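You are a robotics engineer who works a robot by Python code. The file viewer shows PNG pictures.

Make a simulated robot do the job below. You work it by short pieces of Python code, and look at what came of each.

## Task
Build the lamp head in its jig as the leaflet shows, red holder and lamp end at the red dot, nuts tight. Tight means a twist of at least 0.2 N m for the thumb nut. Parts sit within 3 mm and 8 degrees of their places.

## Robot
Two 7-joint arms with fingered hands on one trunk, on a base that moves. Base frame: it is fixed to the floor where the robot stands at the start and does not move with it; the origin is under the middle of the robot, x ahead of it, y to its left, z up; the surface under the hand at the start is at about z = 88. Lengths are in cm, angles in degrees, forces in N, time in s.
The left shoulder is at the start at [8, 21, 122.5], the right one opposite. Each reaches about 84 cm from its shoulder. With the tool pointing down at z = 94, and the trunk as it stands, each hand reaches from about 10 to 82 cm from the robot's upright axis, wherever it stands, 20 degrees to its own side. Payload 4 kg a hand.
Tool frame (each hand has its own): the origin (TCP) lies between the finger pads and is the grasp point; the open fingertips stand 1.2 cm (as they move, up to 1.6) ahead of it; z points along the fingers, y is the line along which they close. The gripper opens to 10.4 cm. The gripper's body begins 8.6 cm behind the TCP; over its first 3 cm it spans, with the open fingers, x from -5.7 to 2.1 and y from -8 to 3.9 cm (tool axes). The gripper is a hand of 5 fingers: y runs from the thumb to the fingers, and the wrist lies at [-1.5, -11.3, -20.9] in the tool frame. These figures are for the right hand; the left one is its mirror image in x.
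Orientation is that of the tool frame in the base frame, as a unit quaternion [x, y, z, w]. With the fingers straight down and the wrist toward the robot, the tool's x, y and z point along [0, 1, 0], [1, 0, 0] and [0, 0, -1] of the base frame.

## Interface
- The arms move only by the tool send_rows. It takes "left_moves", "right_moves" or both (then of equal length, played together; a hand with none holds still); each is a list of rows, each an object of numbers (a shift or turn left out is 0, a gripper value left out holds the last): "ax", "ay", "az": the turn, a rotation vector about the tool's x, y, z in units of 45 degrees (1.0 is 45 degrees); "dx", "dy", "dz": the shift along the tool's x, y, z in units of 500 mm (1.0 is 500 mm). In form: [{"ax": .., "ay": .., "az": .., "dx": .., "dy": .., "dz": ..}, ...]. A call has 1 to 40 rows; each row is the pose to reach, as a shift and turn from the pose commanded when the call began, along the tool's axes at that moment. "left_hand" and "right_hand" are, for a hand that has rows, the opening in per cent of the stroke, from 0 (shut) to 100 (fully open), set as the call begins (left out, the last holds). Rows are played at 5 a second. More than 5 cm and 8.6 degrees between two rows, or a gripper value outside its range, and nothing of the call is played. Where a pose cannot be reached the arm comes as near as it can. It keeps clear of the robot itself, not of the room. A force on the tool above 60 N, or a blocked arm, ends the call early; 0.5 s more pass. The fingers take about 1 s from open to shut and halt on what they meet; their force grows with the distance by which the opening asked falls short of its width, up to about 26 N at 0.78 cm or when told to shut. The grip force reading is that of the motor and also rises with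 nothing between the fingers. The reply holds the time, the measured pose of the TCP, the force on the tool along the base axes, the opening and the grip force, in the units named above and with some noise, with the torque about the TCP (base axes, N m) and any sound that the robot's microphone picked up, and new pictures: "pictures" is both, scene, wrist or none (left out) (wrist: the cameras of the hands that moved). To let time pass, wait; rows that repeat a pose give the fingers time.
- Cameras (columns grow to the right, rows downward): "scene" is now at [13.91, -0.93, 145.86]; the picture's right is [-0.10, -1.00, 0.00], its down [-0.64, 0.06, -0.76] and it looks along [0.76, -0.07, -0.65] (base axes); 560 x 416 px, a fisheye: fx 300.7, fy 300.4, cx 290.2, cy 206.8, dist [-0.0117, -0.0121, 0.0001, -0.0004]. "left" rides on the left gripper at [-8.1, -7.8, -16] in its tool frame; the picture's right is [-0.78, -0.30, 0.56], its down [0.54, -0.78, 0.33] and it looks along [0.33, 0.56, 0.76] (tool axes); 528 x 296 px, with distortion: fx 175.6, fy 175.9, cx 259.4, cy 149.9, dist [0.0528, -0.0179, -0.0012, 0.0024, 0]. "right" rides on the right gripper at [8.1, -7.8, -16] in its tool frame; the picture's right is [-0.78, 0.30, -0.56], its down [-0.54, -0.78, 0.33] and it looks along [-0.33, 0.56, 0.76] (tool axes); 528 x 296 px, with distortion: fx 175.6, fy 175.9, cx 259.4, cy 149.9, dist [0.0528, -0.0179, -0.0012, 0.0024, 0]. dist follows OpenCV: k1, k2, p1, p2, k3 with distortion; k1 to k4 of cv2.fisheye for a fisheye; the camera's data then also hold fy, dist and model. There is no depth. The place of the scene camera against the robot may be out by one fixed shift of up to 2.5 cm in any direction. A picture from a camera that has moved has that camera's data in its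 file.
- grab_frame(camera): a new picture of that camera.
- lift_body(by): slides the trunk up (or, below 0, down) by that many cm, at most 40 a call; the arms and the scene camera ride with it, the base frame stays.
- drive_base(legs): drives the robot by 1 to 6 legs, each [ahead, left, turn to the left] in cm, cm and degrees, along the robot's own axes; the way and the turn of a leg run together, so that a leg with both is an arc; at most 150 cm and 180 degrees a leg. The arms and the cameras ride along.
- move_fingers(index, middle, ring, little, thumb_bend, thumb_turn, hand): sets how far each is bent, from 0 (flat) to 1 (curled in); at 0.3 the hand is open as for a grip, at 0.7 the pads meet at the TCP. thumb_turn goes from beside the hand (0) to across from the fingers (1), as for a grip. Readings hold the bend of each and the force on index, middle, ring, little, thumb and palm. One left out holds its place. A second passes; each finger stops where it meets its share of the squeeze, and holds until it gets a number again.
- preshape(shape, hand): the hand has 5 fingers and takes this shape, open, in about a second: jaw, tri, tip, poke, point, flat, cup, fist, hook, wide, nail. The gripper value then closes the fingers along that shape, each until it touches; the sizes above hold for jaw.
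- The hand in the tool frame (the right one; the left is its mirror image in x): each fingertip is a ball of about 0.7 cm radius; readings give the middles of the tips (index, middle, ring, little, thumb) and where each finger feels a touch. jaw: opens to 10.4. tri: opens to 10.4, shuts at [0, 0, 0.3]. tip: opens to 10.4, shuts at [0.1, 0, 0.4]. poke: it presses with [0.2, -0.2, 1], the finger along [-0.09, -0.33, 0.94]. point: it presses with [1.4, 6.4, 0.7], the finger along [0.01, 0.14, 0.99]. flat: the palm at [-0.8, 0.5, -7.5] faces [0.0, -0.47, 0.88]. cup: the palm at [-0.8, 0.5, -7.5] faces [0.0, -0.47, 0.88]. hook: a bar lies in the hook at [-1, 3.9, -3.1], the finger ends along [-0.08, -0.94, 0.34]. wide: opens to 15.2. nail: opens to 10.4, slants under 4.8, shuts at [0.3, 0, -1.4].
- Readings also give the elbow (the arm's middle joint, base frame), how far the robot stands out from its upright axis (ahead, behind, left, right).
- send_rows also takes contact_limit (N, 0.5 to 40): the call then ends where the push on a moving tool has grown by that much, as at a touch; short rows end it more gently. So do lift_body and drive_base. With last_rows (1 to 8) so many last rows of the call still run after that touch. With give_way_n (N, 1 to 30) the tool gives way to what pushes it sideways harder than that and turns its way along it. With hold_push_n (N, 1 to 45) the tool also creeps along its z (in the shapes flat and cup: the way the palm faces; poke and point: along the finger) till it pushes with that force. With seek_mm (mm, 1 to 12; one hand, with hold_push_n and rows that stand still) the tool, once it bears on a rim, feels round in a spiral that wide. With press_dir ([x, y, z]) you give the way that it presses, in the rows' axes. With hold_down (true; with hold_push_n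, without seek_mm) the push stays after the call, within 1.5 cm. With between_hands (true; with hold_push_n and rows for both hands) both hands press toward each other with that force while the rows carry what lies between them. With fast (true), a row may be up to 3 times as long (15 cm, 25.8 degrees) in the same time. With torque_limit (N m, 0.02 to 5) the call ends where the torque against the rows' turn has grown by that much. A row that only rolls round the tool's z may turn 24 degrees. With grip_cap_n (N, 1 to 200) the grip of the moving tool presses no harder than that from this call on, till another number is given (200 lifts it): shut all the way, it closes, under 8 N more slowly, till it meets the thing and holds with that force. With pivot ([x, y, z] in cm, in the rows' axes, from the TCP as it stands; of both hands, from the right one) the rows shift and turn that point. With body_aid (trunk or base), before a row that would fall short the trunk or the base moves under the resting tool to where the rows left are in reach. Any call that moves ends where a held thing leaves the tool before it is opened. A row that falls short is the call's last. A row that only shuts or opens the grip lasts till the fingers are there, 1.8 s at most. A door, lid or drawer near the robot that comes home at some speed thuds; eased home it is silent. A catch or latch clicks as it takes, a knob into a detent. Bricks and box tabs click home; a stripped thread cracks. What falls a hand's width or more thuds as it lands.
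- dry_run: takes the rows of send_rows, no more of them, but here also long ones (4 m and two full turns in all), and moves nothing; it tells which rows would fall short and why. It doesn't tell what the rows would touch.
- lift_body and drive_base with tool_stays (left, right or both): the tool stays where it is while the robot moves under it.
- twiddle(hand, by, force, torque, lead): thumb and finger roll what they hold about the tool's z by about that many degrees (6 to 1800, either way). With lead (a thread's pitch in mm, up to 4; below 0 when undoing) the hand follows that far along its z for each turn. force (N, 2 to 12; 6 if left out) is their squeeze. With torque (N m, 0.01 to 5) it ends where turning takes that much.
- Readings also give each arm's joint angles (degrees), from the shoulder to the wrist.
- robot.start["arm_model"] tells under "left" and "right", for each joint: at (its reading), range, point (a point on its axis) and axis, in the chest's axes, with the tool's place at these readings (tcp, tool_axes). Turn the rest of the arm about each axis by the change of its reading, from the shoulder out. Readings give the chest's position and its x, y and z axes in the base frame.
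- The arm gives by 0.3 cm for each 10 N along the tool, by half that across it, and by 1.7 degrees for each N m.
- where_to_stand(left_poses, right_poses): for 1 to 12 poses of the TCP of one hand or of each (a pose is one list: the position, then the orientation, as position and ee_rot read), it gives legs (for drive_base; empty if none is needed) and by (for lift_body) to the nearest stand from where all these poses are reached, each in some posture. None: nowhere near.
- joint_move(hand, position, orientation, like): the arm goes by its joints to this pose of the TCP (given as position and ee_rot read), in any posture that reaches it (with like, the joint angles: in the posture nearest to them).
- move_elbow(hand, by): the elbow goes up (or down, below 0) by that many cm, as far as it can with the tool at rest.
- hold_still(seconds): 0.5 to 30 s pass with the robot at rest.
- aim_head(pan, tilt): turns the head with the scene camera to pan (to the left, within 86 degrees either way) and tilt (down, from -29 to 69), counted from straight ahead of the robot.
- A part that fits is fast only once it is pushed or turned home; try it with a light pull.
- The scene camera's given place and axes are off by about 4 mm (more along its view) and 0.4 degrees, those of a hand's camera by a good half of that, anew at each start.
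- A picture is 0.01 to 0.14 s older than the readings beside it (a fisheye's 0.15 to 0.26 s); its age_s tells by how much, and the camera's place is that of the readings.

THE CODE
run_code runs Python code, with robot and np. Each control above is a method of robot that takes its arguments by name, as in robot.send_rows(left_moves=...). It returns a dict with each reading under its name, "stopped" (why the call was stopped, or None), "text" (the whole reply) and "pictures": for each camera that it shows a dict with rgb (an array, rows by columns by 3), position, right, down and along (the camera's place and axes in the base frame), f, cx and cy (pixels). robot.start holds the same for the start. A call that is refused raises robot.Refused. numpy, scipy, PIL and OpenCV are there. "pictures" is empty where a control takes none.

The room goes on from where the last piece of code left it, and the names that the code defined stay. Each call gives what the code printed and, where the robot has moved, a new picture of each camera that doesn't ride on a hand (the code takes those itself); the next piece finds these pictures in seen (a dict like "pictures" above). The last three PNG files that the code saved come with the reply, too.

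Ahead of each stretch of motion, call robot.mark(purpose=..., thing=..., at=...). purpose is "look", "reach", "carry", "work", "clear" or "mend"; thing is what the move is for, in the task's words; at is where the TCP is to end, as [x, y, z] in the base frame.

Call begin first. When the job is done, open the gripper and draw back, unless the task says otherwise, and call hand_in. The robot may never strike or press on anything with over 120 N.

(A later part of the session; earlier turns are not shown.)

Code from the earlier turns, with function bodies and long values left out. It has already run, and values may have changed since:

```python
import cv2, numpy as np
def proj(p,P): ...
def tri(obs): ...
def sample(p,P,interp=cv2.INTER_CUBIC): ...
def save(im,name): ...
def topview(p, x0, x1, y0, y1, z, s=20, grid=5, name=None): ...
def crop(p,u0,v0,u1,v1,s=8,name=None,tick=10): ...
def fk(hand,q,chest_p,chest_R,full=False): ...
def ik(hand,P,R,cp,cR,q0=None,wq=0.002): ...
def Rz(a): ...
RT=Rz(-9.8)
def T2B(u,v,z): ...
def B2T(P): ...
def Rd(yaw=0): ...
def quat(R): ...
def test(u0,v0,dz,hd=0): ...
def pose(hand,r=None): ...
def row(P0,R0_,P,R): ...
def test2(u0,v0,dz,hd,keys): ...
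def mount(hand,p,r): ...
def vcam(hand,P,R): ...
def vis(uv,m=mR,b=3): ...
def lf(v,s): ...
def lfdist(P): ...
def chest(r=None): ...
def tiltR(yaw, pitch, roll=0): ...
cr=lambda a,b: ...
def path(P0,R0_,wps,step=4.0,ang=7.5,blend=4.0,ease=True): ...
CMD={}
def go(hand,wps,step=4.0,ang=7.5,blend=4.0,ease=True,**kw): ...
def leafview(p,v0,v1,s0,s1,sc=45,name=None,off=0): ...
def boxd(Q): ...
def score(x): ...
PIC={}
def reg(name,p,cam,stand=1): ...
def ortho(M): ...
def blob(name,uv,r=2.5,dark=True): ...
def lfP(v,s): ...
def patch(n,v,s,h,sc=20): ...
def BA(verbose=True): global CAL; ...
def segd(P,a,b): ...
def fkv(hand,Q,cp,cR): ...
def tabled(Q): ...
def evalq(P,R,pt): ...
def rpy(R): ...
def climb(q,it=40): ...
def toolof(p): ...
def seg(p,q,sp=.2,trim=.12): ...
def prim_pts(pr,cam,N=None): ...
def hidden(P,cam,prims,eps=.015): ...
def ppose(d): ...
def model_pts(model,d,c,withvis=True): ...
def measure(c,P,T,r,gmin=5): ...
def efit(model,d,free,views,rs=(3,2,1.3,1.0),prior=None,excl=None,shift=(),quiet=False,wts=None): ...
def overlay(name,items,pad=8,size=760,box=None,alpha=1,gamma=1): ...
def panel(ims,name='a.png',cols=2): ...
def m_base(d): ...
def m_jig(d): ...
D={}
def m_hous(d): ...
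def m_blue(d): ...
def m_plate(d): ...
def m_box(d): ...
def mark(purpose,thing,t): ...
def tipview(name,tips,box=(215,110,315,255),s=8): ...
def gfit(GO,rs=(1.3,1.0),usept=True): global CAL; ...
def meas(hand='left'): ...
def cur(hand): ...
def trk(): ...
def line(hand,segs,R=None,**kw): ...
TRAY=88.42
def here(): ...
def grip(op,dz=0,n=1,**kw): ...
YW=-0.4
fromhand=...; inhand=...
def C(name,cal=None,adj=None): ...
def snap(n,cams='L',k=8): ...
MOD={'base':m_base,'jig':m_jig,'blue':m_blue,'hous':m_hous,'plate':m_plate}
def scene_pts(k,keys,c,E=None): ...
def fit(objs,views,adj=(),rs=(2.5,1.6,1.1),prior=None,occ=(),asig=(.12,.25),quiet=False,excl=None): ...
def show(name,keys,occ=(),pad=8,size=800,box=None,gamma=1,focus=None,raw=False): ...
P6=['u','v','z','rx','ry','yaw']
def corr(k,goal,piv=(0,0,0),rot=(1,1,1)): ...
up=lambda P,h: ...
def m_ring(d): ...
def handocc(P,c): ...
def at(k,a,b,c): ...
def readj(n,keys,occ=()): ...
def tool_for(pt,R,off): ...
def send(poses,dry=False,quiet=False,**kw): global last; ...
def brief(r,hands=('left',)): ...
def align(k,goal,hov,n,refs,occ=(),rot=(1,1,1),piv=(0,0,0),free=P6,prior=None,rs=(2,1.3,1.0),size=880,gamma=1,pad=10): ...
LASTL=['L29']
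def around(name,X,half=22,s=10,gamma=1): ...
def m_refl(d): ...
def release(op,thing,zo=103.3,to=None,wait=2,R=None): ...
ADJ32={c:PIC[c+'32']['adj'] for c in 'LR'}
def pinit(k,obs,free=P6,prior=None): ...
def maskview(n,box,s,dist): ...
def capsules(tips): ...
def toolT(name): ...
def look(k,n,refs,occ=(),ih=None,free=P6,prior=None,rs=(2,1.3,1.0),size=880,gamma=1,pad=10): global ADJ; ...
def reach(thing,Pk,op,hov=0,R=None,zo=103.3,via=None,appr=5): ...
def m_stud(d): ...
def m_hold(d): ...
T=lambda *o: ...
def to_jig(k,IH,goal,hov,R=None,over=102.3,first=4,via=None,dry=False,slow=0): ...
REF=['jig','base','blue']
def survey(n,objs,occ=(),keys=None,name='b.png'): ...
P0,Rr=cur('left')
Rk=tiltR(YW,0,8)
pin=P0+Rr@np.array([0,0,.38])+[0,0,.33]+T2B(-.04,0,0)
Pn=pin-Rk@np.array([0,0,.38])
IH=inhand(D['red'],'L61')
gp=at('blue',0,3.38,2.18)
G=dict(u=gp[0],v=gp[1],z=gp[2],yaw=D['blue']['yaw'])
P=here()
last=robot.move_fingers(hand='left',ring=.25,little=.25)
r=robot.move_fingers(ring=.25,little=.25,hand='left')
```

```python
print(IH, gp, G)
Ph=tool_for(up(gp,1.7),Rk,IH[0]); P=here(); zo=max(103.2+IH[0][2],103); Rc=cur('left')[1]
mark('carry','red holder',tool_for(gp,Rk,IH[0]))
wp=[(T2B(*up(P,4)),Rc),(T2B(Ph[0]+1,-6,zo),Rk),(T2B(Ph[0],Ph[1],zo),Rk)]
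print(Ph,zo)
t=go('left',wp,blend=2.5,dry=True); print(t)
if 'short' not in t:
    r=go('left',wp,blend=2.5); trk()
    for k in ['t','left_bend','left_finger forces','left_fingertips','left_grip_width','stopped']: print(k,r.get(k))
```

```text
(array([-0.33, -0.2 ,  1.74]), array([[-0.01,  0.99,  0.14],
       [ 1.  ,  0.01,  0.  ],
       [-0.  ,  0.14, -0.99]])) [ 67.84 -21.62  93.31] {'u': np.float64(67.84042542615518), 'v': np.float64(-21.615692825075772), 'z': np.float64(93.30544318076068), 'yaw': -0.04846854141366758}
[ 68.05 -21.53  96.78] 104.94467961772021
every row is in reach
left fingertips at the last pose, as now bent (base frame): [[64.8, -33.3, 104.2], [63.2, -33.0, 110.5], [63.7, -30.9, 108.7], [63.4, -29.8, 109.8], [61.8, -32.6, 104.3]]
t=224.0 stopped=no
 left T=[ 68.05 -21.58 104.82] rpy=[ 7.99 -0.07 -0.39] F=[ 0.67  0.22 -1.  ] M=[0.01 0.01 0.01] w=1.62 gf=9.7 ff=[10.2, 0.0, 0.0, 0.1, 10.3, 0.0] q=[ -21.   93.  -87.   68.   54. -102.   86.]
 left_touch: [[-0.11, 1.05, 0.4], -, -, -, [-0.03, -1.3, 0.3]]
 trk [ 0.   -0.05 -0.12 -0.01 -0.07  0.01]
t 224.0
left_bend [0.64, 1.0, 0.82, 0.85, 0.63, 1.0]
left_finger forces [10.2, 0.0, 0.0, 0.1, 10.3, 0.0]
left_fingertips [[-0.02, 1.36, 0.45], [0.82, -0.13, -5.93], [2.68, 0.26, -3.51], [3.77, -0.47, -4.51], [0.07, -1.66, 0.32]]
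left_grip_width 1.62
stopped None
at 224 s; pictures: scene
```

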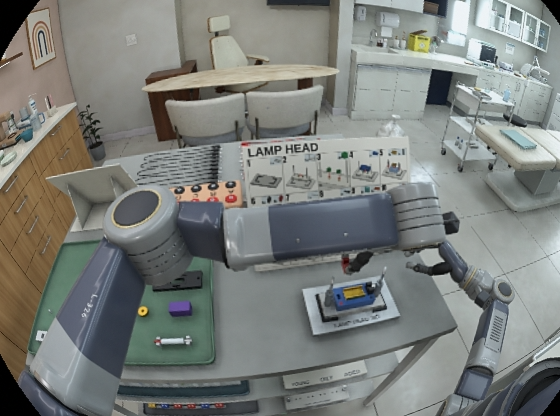

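```python
for i in range(4):
    r=robot.move_fingers(ring=.15,little=.15,hand='left')
    print(r['t'],r['left_bend'],r['left_finger forces'],r['left_fingertips'],r['left_grip_width'])
    if r['left_fingertips'][2][1]>1.9 or r['left_finger forces'][0]<5: break
```

```text
225.3 [0.64, 1.0, 0.75, 0.78, 0.63, 1.0] [10.1, 0.1, 0.0, 0.1, 10.2, 0.1] [[-0.02, 1.36, 0.45], [0.82, -0.13, -5.93], [2.67, 1.15, -2.37], [3.81, 0.4, -3.53], [0.07, -1.66, 0.32]] 1.62
226.5 [0.64, 1.0, 0.61, 0.71, 0.63, 1.0] [10.2, 0.0, 0.0, 0.1, 10.2, 0.1] [[-0.02, 1.36, 0.45], [0.82, -0.13, -5.93], [2.76, 2.66, -1.26], [3.94, 1.61, -2.55], [0.07, -1.66, 0.32]] 1.62
at 227 s; pictures: scene
```

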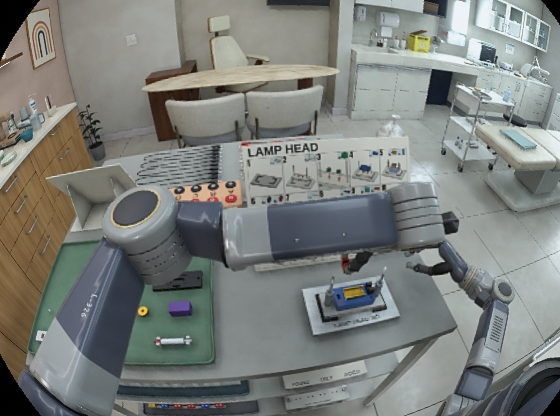

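```python
r=line('left',[(up(Ph,2.5),1.5),(up(Ph,.6),.6),(Ph,.3),(Ph,1)],R=Rk,contact_limit=4)
ADJ=dict(ADJ32)
look('red',63,REF,occ=[k for k in D if k not in REF+['red'] and abs(D[k]['v']+25)<12],ih=IH)
print(' off',np.array([D['red'][p]-G.get(p,0) for p in P6]))
print([k for k in D if abs(D[k]['v']+25)<12])
```

```text
t=230.5 stopped=no
 left T=[ 68.18 -21.45  96.32] rpy=[ 7.95 -0.07 -0.32] F=[-0.73 -1.04 -0.2 ] M=[ 0.03 -0.   -0.02] w=1.62 gf=10.1 ff=[10.3, 0.0, 0.0, 0.0, 10.3, 0.0] q=[-21.  84. -92.  68.  49. -95.  91.]
 left_touch: [[-0.09, 0.99, 0.37], -, -, -, [0.03, -1.17, 0.3]]
 trk [ 0.14  0.09 -0.45 -0.05 -0.07  0.08]
 pred [ 67.88 -21.6   94.91  -0.09   0.01  -0.9 ]
red u=67.92(0.02) v=-21.59(0.03) z=94.78(0.02) rx=0.93(0.86) ry=1.26(0.68) yaw=-2.49(0.63) {'L63': 133, 'R63': 139}
 res 0.19
 off [ 0.08  0.03  1.48  0.93  1.26 -2.45]
['base', 'jig', 'blue', 'ring1', 'ring2', 'refl', 'sp1', 'sp2', 'stL', 'stR', 'black', 'red']
at 230 s; pictures: scene, a.png
```

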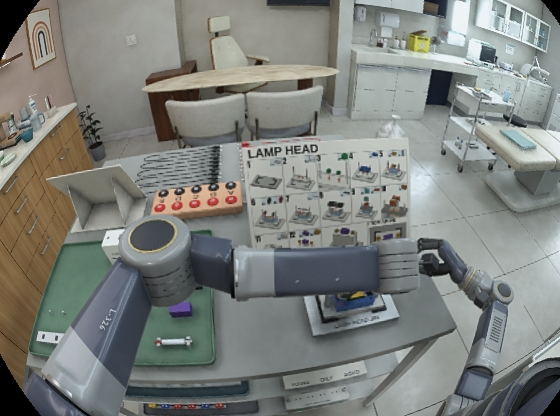

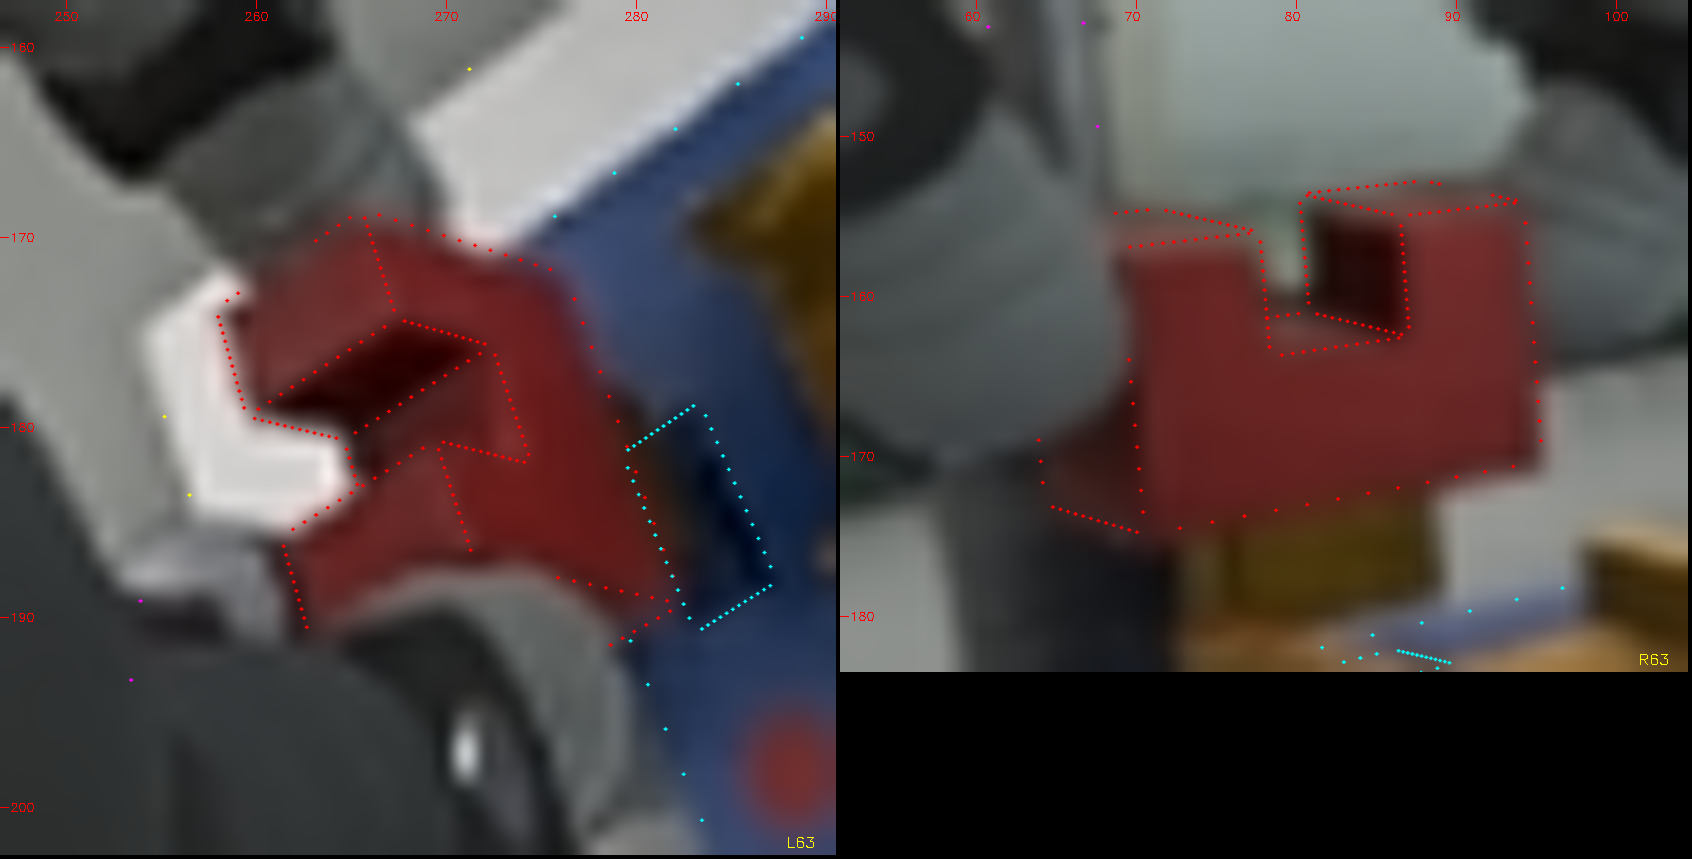

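```python
OCC=['refl','sp1','sp2','stL','stR','black']
align('red',G,1.05,64,REF,OCC,rot=(.5,.5,.8),piv=(0,0,-.9),size=800,pad=45)
```

```text
 shift [-0.06 -0.04 -0.43] turn [-0.48 -0.62  1.96]
t=231.2 stopped=no
 left T=[ 68.06 -21.57  96.02] rpy=[ 7.87 -0.71  1.53] F=[-0.67 -0.22 -0.2 ] M=[-0.01 -0.03 -0.01] w=1.62 gf=10.4 ff=[10.2, 0.0, 0.1, 0.0, 10.3, 0.0] q=[-22.  85. -95.  67.  50. -95.  94.]
 left_touch: [[-0.04, 1.08, 0.39], -, -, -, [-0.03, -1.18, 0.29]]
 trk [ 0.11 -0.02 -0.33  0.36 -0.09 -0.03]
 pred [ 67.83 -21.63  94.36   0.97   0.53  -0.55]
red u=67.92(0.02) v=-21.52(0.02) z=94.23(0.01) rx=1.77(0.73) ry=-0.68(0.56) yaw=-1.02(0.58) {'L64': 135, 'R64': 135}
 res 0.12
 off [ 0.08  0.09  0.92  1.77 -0.68 -0.97]
at 231 s; pictures: scene, a.png
```

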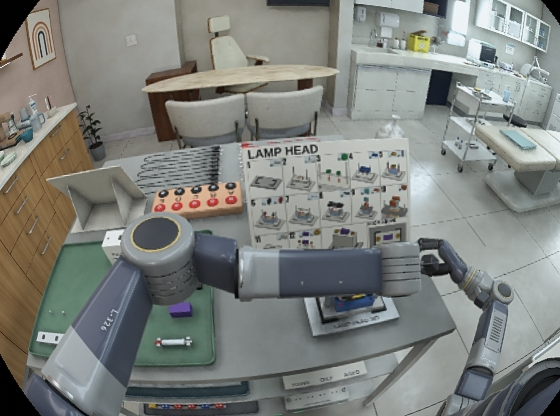

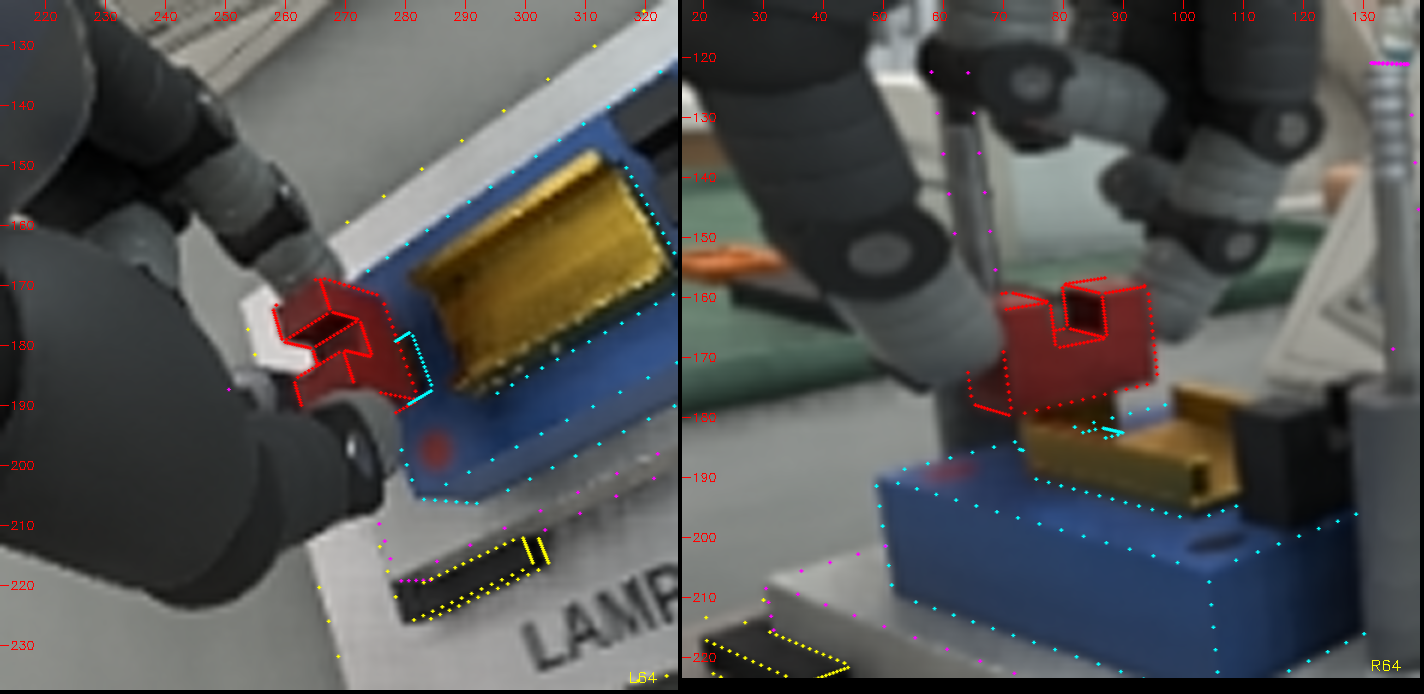

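```python
mark('work','red holder',up(here(),-.95))
P=here(); P1=P+np.array([-.06,-.08,0.0])
ih=inhand(D['red'],LASTL[0])
r=line('left',[(P1,.2),(up(P1,-1.05),.1)],contact_limit=4)
look('red',65,REF,OCC,ih=ih,size=800,pad=30)
print(' off',np.array([D['red'][p]-G.get(p,0) for p in P6]))
```

```text
t=232.9 stopped=stopped in row 6 (left hand): the force on the tool changed by as much
 left T=[ 68.18 -21.63  95.82] rpy=[ 7.9  -0.68  1.49] F=[ 0.56 -0.31 -0.4 ] M=[ 0.03 -0.   -0.01] w=1.62 gf=11.0 ff=[10.5, 0.0, 0.0, 0.0, 10.5, 0.0] q=[-22.  84. -94.  67.  50. -95.  94.]
 left_touch: [[-0.17, 0.98, 0.39], -, -, -, [0.01, -1.25, 0.33]]
 trk [ 0.29  0.    0.    0.38 -0.06 -0.08]
 pred [ 67.95 -21.63  94.1    1.8   -0.58  -1.01]
red u=67.92(0.02) v=-21.62(0.02) z=94.11(0.01) rx=1.54(0.75) ry=0.22(0.61) yaw=-1.17(0.60) {'L65': 132, 'R65': 132}
 res 0.14
 off [ 0.08 -0.01  0.81  1.54  0.22 -1.13]
at 233 s; pictures: scene, a.png
```

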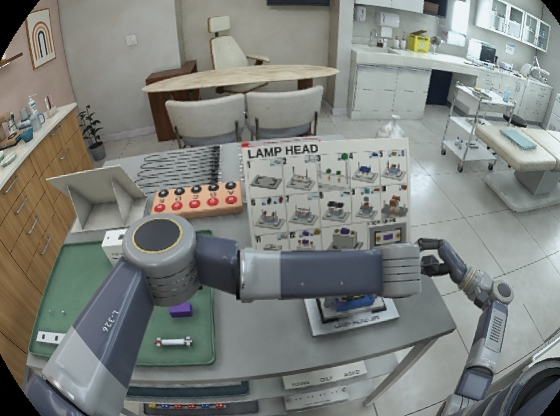

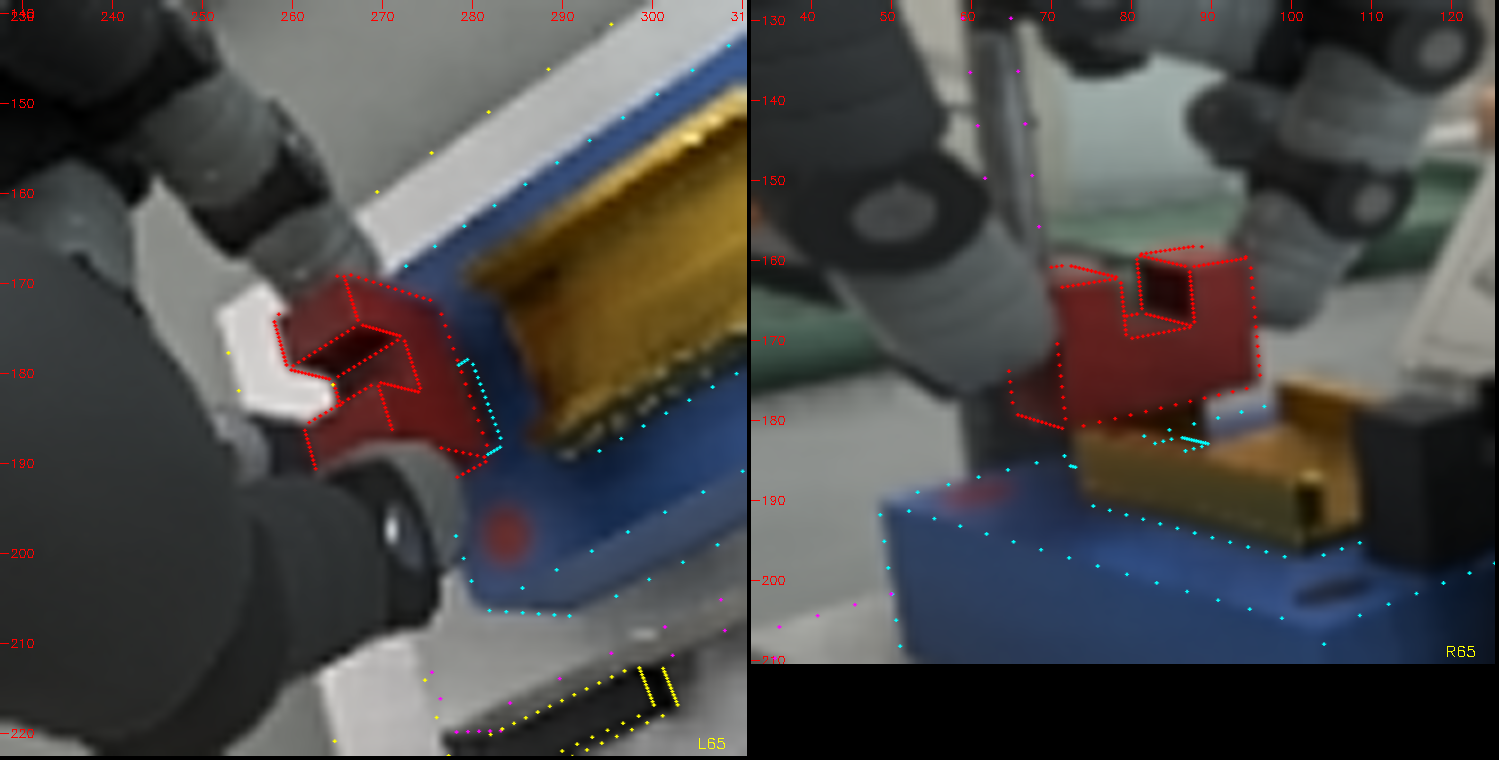

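```python
ih=inhand(D['red'],LASTL[0])
P0,Rr=cur('left'); pd=list(Rr.T@np.array([0,0,-1.]))
P1=P0+RT@np.array([-.06,0,0])
r=send({'left':[(P1,Rr)]*8},hold_push_n=7,press_dir=pd)
print(r['text'][:400])
look('red',66,REF,OCC,ih=ih,size=800,pad=30)
print(' off',np.array([D['red'][p]-G.get(p,0) for p in P6]))
```

```text
t=234.7 stopped=no
 left T=[ 68.08 -21.69  94.99] rpy=[ 7.73 -0.88  1.52] F=[-1.86  0.79  7.4 ] M=[0.04 0.02 0.01] w=1.61 gf=11.7 ff=[11.2, 0.0, 0.1, 0.0, 12.1, 0.1] q=[-23.  83. -95.  67.  49. -94.  94.]
 left_mean force: [-0.18, 0.21, 4.74] | left_touch: [[-0.09, 1.01, 0.45], -, -, -, [-0.06, -1.17, 0.26]]
t: 234.7
left_position: [63.27, -33.05, 94.99]
left_ee_rot: [0.754, 0.653, 0.057, -0.038]
left_ft_force: [-1.7, 1.1, 7.4]
left_mean force: [-0.18, 0.21, 4.74]
left_ft_torque: [0.04, 0.01, 0.01]
left_grip_width: 1.61
left_grip_force: 11.7
left_shape: fingers
left_bend: [0.64, 1.0, 0.59, 0.7, 0.63, 1.0]
left_finger forces: [11.2, 0.0, 0.1, 0.0, 12.1, 0.1]
left_fingertips: [[-0.02, 1.36, 0.45], [0.82
 pred [ 67.86 -21.61  93.25   1.42  -0.12  -1.13]
red u=67.89(0.02) v=-21.57(0.02) z=93.34(0.01) rx=1.55(0.70) ry=-0.32(0.57) yaw=-1.40(0.52) {'L66': 141, 'R66': 144}
 res 0.11
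 off [ 0.05  0.04  0.03  1.55 -0.32 -1.36]
at 235 s; pictures: scene, a.png
```

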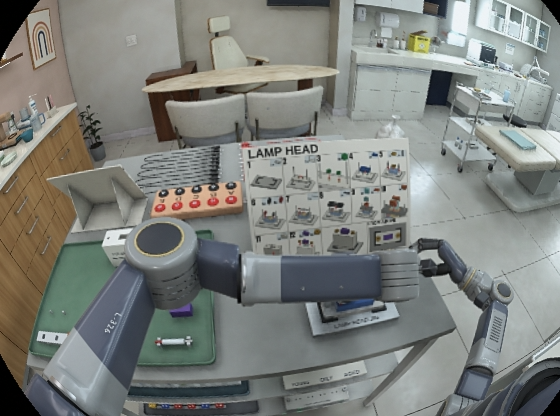

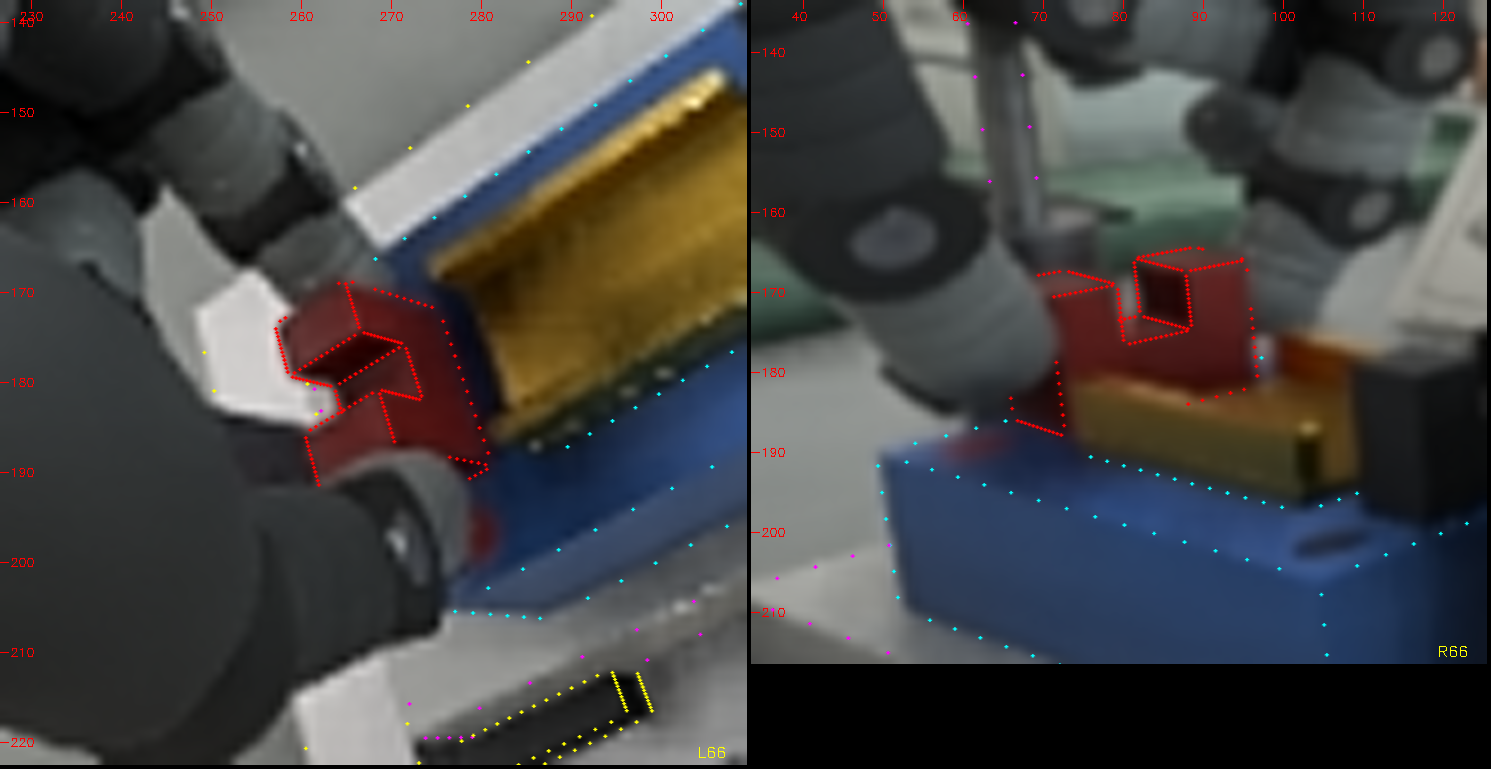

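```python
X=np.array([64.5,14,89.5])
cand=[]
for nme in PIC:
    try:
        c=C(nme); uv=proj(c,X) if True else None
    except Exception as e:
        try: uv=proj(nme,X)
        except Exception as e2: print(nme,e,e2); break
    cand.append((nme,uv))
```

```text
at 235 s; pictures: none, as the robot has not moved
```

```python
def best(X,n=12,maxd=80):
    o=[]
    for nme in PIC:
        c=C(nme); uv=proj(c,np.array(X,float)); d=np.array(X)-c['position']; H,W=c['rgb'].shape[:2]
        z=d@c['along']
        if z>1 and 12<uv[0]<W-12 and 12<uv[1]<H-12 and np.degrees(np.arccos(z/np.linalg.norm(d)))<62:
            s=np.linalg.norm(proj(c,np.array(X)+.1*c['right'])-uv)*10
            o.append((round(s,1),nme,uv.round(),c['position'].round(1)))
    o.sort(key=lambda t:-t[0]); return o[:n]
b=best(X,30)
for t in b: print(t)
panel([around(t[1],X,int(t[0]*6)+4,max(2,int(400/(t[0]*12+8)))) for t in b[:12]],'a.png',4)
```

```text
(np.float64(6.3), 'L1', array([411., 280.]), array([ 71.7,  11.2, 132.3]))
(np.float64(5.0), 'R0', array([102.,  97.]), array([ 48.6,  -7. , 131.9]))
(np.float64(4.9), 'L0', array([399., 111.]), array([ 43.6,  25.1, 132.3]))
(np.float64(4.9), 'L66', array([164., 280.]), array([ 60.3, -31.7, 109.4]))
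(np.float64(4.8), 'L64', array([170., 279.]), array([ 60.4, -31.6, 110.5]))
(np.float64(4.8), 'L65', array([169., 280.]), array([ 60.4, -31.7, 110.3]))
(np.float64(4.6), 'L52', array([188., 279.]), array([ 59.8, -26.6, 119.1]))
(np.float64(4.5), 'L50', array([194., 280.]), array([ 59.5, -27.9, 120.3]))
(np.float64(4.4), 'L25', array([204., 275.]), array([ 60.4, -36.3, 101.5]))
(np.float64(4.4), 'L48', array([197., 275.]), array([ 60.5, -27.9, 120.8]))
(np.float64(4.4), 'L49', array([194., 279.]), array([ 59.7, -28.3, 120.5]))
(np.float64(4.3), 'S2', array([176., 340.]), array([ 36.6,  -4.9, 147.3]))
(np.float64(4.3), 'S3', array([176., 340.]), array([ 36.5,  -4.8, 147.4]))
(np.float64(4.3), 'S5', array([176., 340.]), array([ 36.5,  -4.8, 147.4]))
(np.float64(4.3), 'S6', array([176., 340.]), array([ 36.5,  -4.8, 147.4]))
(np.float64(4.3), 'S10', array([176., 339.]), array([ 36.4,  -4.8, 147.3]))
(np.float64(4.3), 'L23', array([210., 274.]), array([ 60.6, -36.1, 102.8]))
(np.float64(4.3), 'L24', array([209., 272.]), array([ 60.2, -36.4, 102.7]))
(np.float64(4.1), 'L26', array([243., 261.]), array([ 60.1, -29.7, 117.3]))
(np.float64(3.8), 'S0', array([251., 246.]), array([ 13.5,   0.9, 147.3]))
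at 235 s; pictures: a.png
```

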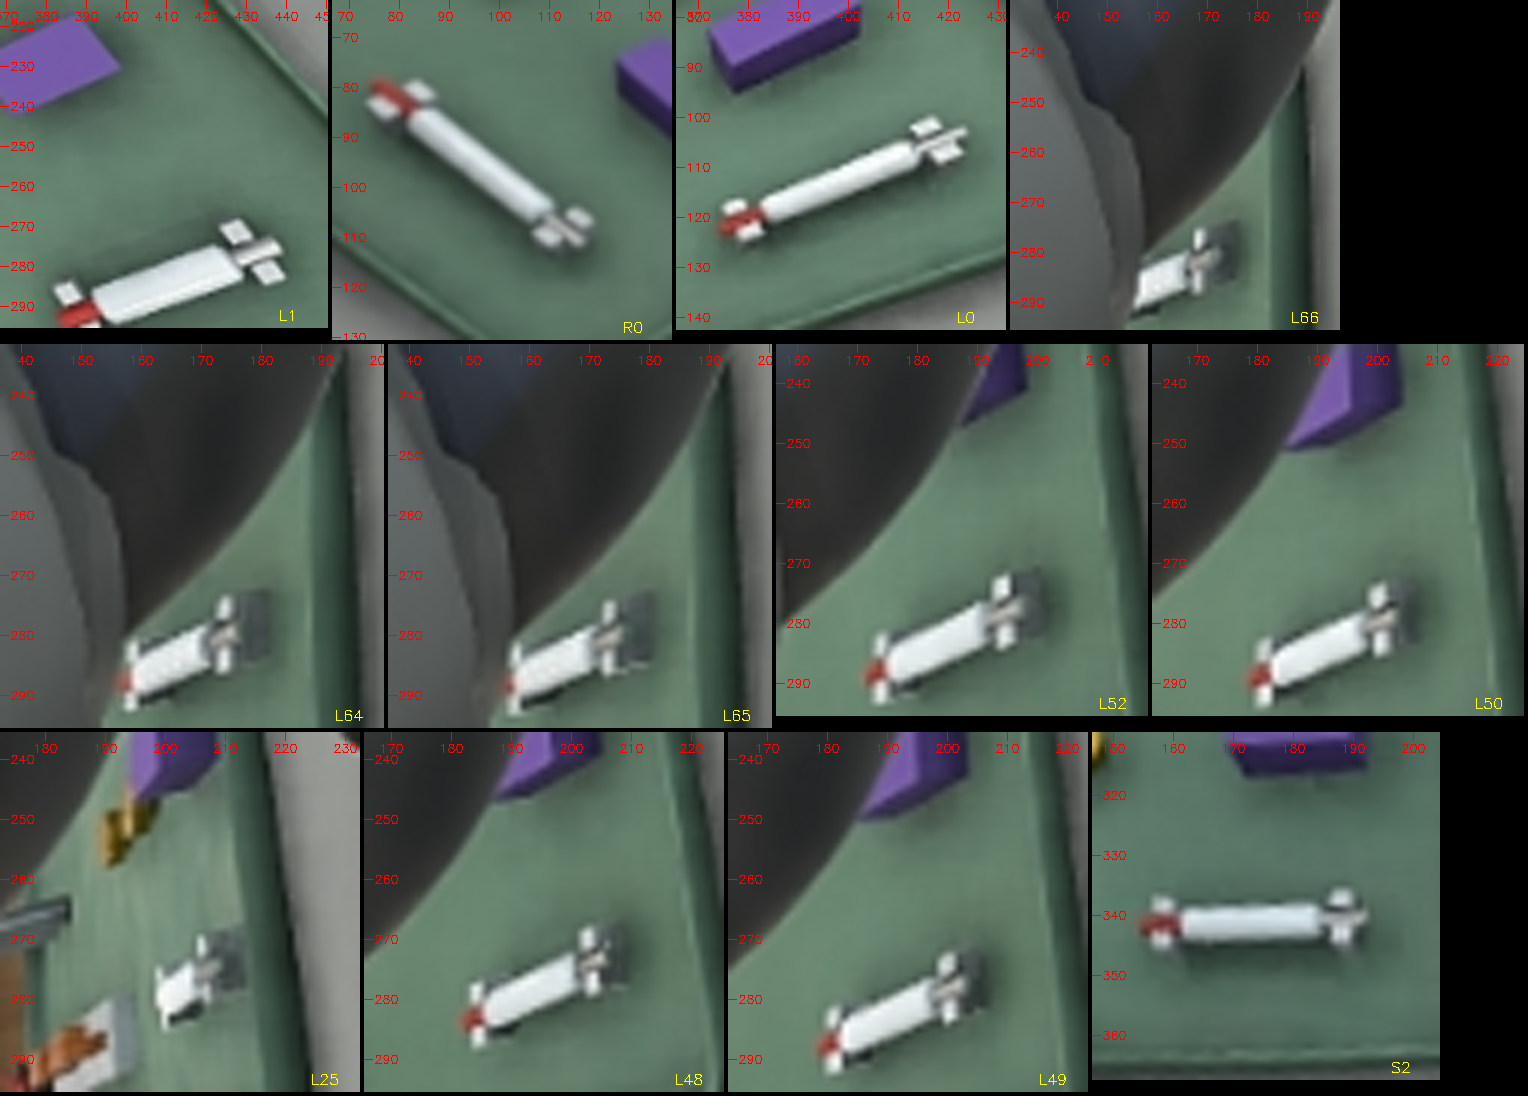

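```python
for nm,o in dict(redtip=[('L0',(374.7,122.2)),('R0',(74.3,79.0)),('S2',(154.5,341.6))],siltip=[('L0',(423.3,103)),('R0',(117.3,111.2)),('S2',(192.3,340.5)),('L1',(438.5,274.2))],
   t1=[('L0',(383,118.8)),('R0',(82.7,85.3)),('S2',(161.5,341.2)),('L1',(392.5,290.8))],t2=[('L0',(413.5,106.5)),('R0',(109.5,105.4)),('S2',(184.4,340.6)),('L1',(426.5,278.2))]).items():
    print(nm,tri([(C(n),uv) for n,uv in o]))
def m_lamp(d):
    L,l,r,e=d['L'],d['l'],d['r'],d['e']
    return [('hrod',0,0,-l/2,l/2,r),('hrod',0,0,l/2,L/2,e),('hrod',0,0,-L/2,-l/2,e),('occ',0,0,-r*.7,r*.7,r*1.4,l)]
MOD['lamp']=m_lamp
c=C('S3'); print(c['rgb'].shape)
print([n for n in PIC if n[0]=='R'][:80])
```

```text
redtip (array([63.89, 18.78, 90.14]), [array([0.21, 0.22]), array([ 0.42, -0.42]), array([0.01, 0.2 ])])
siltip (array([64.03, 10.25, 89.72]), [array([-0.07, -0.26]), array([-0.29,  0.2 ]), array([ 0.28, -0.11]), array([-0.39,  0.24])])
t1 (array([64.04, 17.25, 89.91]), [array([-0.36,  0.24]), array([ 0.83, -0.28]), array([-0.08,  0.24]), array([0.73, 0.41])])
t2 (array([64.05, 11.91, 89.84]), [array([-0.54,  0.12]), array([-0.11, -0.23]), array([ 0.52, -0.07]), array([0.39, 0.47])])
(416, 560, 3)
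['R0', 'R1', 'R2', 'R3', 'R4', 'R5', 'R7', 'R8', 'R9', 'R10', 'R14', 'R15', 'R16', 'R17', 'R18', 'R23', 'R24', 'R25', 'R26', 'R29', 'R30', 'R31', 'R32', 'R35', 'R36', 'R37', 'R38', 'R39', 'R42', 'R43', 'R44', 'R45', 'R48', 'R49', 'R50', 'R51', 'R52', 'R55', 'R56', 'R57', 'R58', 'R59', 'R63', 'R64', 'R65', 'R66']
at 235 s; pictures: none, as the robot has not moved
```

```python
D['lamp']=dict(u=64.03,v=14.55,z=89.88,yaw=0.3,rx=0,ry=0,L=8.5,l=5.35,r=.58,e=.33)
fit({'lamp':['u','z','yaw','r','e']},['L0','R0','S2','L1'],rs=(2,1.3,1.))
mark('clear','red holder',up(here(),8))
for i in range(3):
    r=robot.move_fingers(index=.5,thumb_bend=.5,hand='left'); last=r
    print(r['t'],r['left_bend'],r['left_finger forces'],r['left_fingertips'],r['left_grip_width'],r['left_ft_force'],r['stopped'])
    if r['left_grip_width']>2.6: break
```

```text
lamp u=64.06(0.01) z=89.69(0.03) yaw=-0.98(0.19) r=0.58(0.01) e=0.23(0.01) {'L0': 71, 'R0': 69, 'S2': 65, 'L1': 62}
 res 0.18
236.0 [0.55, 1.0, 0.43, 0.54, 0.52, 1.0] [0.1, 0.0, 0.1, 0.0, 0.1, 0.0] [[-0.51, 2.69, 0.45], [0.82, -0.13, -5.93], [2.76, 4.72, -0.91], [4.2, 3.33, -2.24], [0.31, -3.42, 0.27]] 4.59 [0.5, 0.7, -0.5] None
at 236 s; pictures: scene
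```

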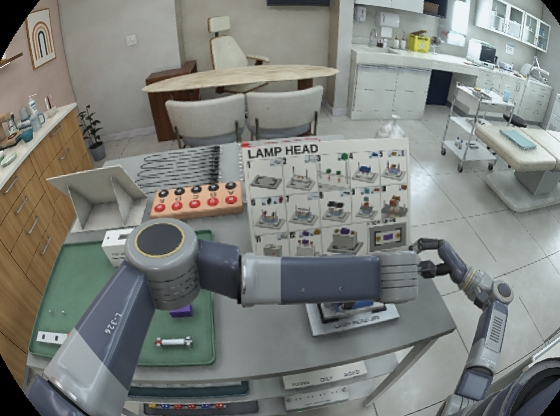

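```python
CMD['left']=meas('left')
P=here(); Rc=cur('left')[1]
wp=[(T2B(P[0],P[1]-.3,101.5),Rc),(T2B(P[0],P[1]-.3,103.6),Rd(YW))]
r=go('left',wp,step=3.5,blend=1.5); trk()
survey(67,{'red':P6,'black':P6},occ=['refl','sp1','sp2','stL','stR'])
print(D['blue'])
```

```text
t=237.7 stopped=no
 left T=[ 67.93 -21.94 103.66] rpy=[-0.37  0.36 -0.41] F=[-0.21  0.06 -0.5 ] M=[ 0.01 -0.05 -0.02] w=5.19 gf=0.0 ff=[0.0, 0.1, 0.0, 0.1, 0.0, 0.0] q=[-16.  90. -86.  76.  52. -96.  93.]
 trk [-0.11 -0.05  0.06 -0.37  0.36 -0.01]
red u=67.83(0.01) v=-21.55(0.02) z=93.36(0.01) rx=1.89(0.56) ry=-0.49(0.41) yaw=-0.91(0.51) {'L67': 156, 'R67': 184}
black u=67.85(0.01) v=-28.45(0.02) z=93.35(0.01) rx=-1.28(0.61) ry=-0.35(0.47) yaw=-0.56(0.49) {'L67': 179, 'R67': 117}
 adj {'L67': array([-0.06, -0.14, -0.18, -0.09, -0.43, -0.04]), 'R67': array([-0.11,  0.07,  0.06, -0.23, -0.03, -0.07])}
 res 0.13
{'u': 67.83161066731576, 'v': -24.99259608094144, 'z': 91.12066705938108, 'yaw': -0.04846854141366758, 'h': 2.1815966976417456, 'A': 4.601077483439075, 'B': 8.32534907770096, 'a': 2.5957911185377993, 'b': 4.343645446734921, 'sb': 3.3775724852621853, 'sa': 1.2542303642740522, 'sw': 0.662995697583014, 'rx': 0.08113680758250236, 'ry': 0.1562512024982651}
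at 238 s; pictures: scene, b.png
```

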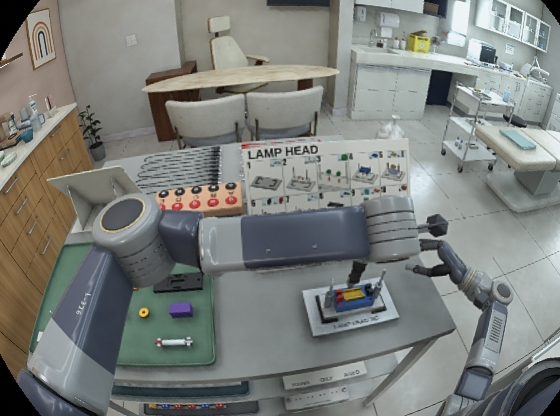

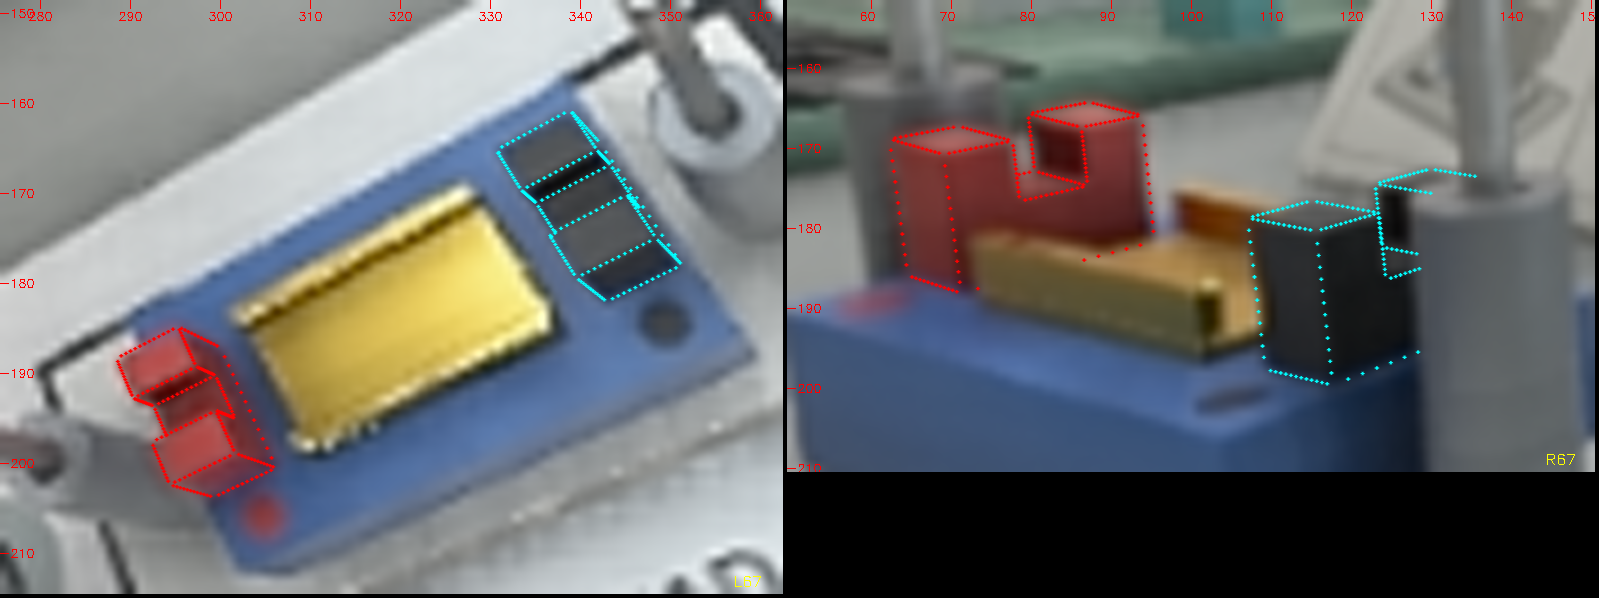

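```python
Pk=np.array([64.06,14.55-.3,90.55])
mark('reach','lamp',Pk)
r=robot.preshape(shape='tri',hand='left'); last=r; print(r['left_fingertips'])
P=here(); R=Rd(YW)
wp=[(T2B(68,-8,103.6),R),(T2B(Pk[0],Pk[1]-4,99),R),(T2B(*up(Pk,5)),R),(T2B(*up(Pk,2.2)),R)]
t=go('left',wp,blend=2.5,dry=True); print(t)
if 'short' not in t:
    go('left',wp,blend=2.5,left_hand=32); trk(); print(last['left_fingertips'])
    snap(68,'L',10); PIC['L68']['adj']=ADJ32['L'].copy()
    panel([show('L68',['lamp'],pad=25,size=1100)],'a.png',1)
```

```text
[[-0.88, 5.58, 0.33], [0.91, 5.56, 0.4], [2.49, -0.63, -5.2], [3.57, -0.77, -5.7], [0.0, -5.88, 0.24]]
every row is in reach
left fingertips at the last pose, as now bent (base frame): [[70.8, 1.1, 92.3], [71.2, 2.8, 92.2], [65.0, 5.6, 97.8], [65.1, 6.7, 98.5], [59.4, 4.0, 92.4]]
t=242.6 stopped=no
 left T=[63.91 14.19 92.65] rpy=[-0.31  0.45 -0.31] F=[0.39 0.68 0.5 ] M=[0. 0. 0.] w=3.44 gf=0.0 ff=[0.0, 0.0, 0.0, 0.0, 0.0, 0.1] q=[  65.   79. -112.  130.   30.  -72.   82.]
 trk [-0.15 -0.06 -0.1  -0.3   0.45  0.09]
[[-0.8, 2.35, 0.38], [0.87, 2.4, 0.39], [2.5, -0.71, -5.63], [3.69, -0.82, -6.16], [0.02, -2.54, 0.32]]
at 243 s; pictures: scene, a.png
```

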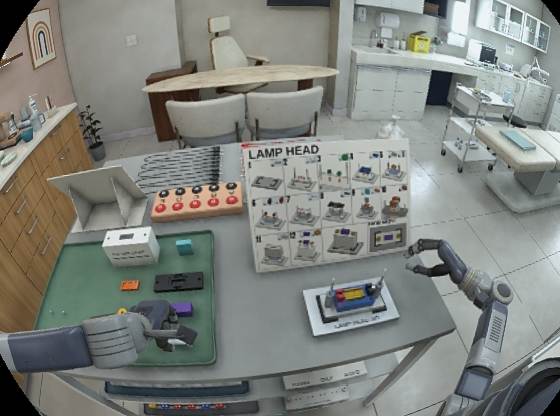

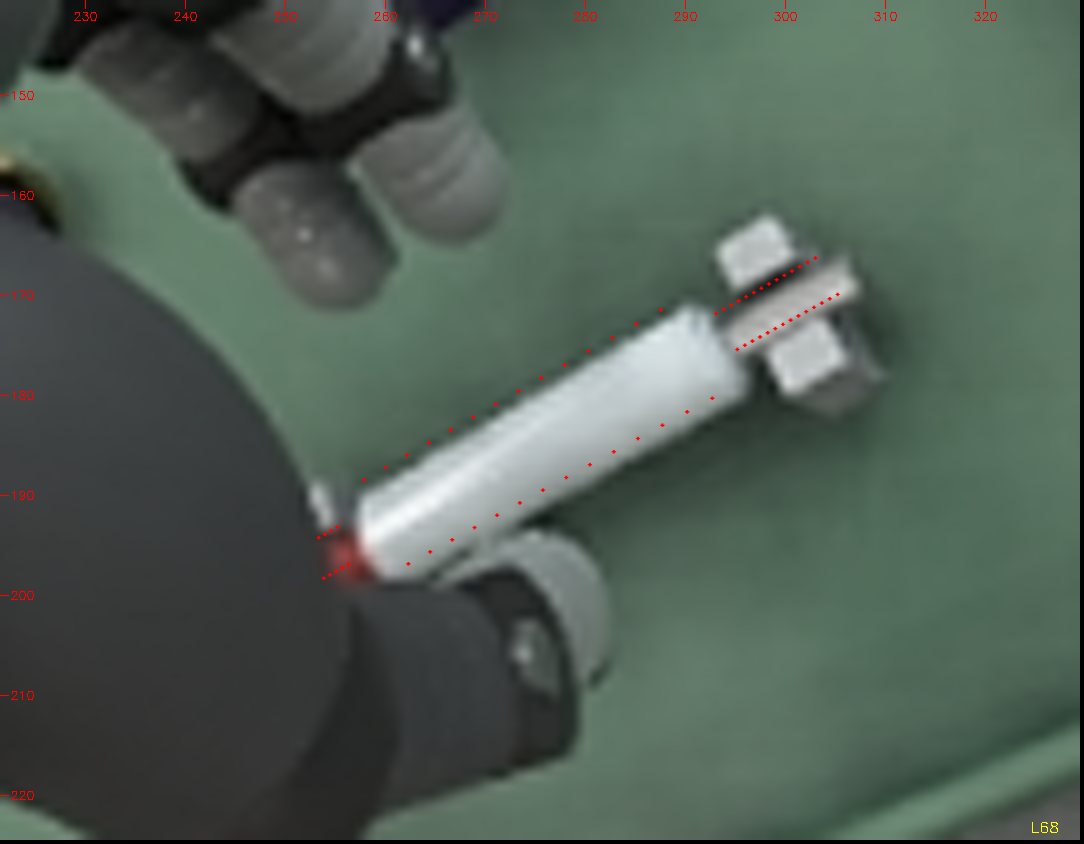

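```python
_pp=prim_pts if '_pp' not in globals() else _pp
def prim_pts(pr,cam,N=None):
    if pr[0]=='hcirc':  # (a,z,b,r,sign of outward normal)
        _,a,z,b,r,s=pr; th=np.linspace(0,2*np.pi,20,endpoint=False)
        return [(np.c_[a+r*np.cos(th),b+0*th,z+r*np.sin(th)],np.c_[-np.sin(th),0*th,np.cos(th)])]
    return _pp(pr,cam,N)
_hid=hidden if '_hid' not in globals() else _hid
def hidden(P,cam,prims,eps=.015):
    h=_hid(P,cam,prims,eps)
    q=[('rod',p[1],p[2],p[3],p[4],p[5]) for p in prims if p[0]=='hrod']
    if q: h|=_hid(P[:,[0,2,1]],np.asarray(cam)[[0,2,1]],q,eps)
    return h
def m_lamp(d):
    L,l,r,e=d['L'],d['l'],d['r'],d['e']
    return [('hrod',0,0,-l/2,l/2,r),('hrod',0,0,l/2,L/2,e),('hrod',0,0,-L/2,-l/2,e)]+[('hcirc',0,0,s*l/2,r,s) for s in(1,-1)]+[('hcirc',0,0,s*L/2,e,s) for s in(1,-1)]
MOD['lamp']=m_lamp; MOD['cr1']=m_hold; MOD['cr2']=m_hold
D['lamp'].update(u=63.95,z=89.8,e=.3,yaw=-.4)
D['cr1']=dict(u=63.95,v=11.1,z=TRAY,yaw=-.4,A=2.1,B=.85,h=1.7,n=.7,f=1.1); D['cr2']=dict(D['cr1'],v=17.95)
pinit('lamp',[('L68',(0,-4.25,0),(306,168.7)),('L68',(0,-2.67,0),(293.8,175.5))],['u','v'])
pinit('cr1',[('L68',(1.05,-.42,1.7),(298.5,161.7)),('L68',(1.05,.42,1.7),(293,165.2)),('L68',(-1.05,-.42,1.7),(306.2,176.7)),('L68',(-1.05,.42,1.7),(300.5,180.3)),('L68',(-1.05,-.42,0),(310,178.2))],['u','v','z'])
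print(D['cr1'])
V=['L68','L0','R0','S2','L1','L50']
fit({'lamp':['u','v','z','yaw','r','e','L','l'],'cr1':['u','v','h','A','B','n']},['L68','L0','R0','L1','L50'],adj=['L0','R0','L1','L50'],rs=(2,1.3,1.))
panel([show(n,['lamp','cr1'],pad=8,size=800) for n in ['L68','L1','L0','L50']],'a.png',2)
```

```text
init [63.81 14.51] res 0.1
init [64.73 11.46 86.33] res 0.92
{'u': 64.72858074070302, 'v': 11.455668769885476, 'z': 86.32641675572457, 'yaw': -0.4, 'A': 2.1, 'B': 0.85, 'h': 1.7, 'n': 0.7, 'f': 1.1}
lamp u=63.95(0.02) v=14.84(0.02) z=89.60(0.05) yaw=-0.18(0.18) r=0.58(0.01) e=0.18(0.01) L=8.48(0.04) l=5.20(0.04) {'L68': 61, 'L0': 96, 'R0': 95, 'L1': 100, 'L50': 95}
cr1 u=64.71(0.02) v=11.50(0.01) h=1.59(0.05) A=2.12(0.03) B=0.84(0.01) n=0.83(0.02) {'L68': 169, 'L0': 64, 'R0': 100, 'L1': 112, 'L50': 39}
 adj {'L0': array([-0.11,  0.06, -0.04, -0.21, -0.  ,  0.04]), 'R0': array([-0.06, -0.03, -0.02,  0.19, -0.24, -0.03]), 'L1': array([ 0.  ,  0.09,  0.02, -0.33, -0.42, -0.05]), 'L50': array([-0.07,  0.05, -0.07, -0.26, -0.35,  0.2 ])}
 res 0.16
at 243 s; pictures: a.png
```

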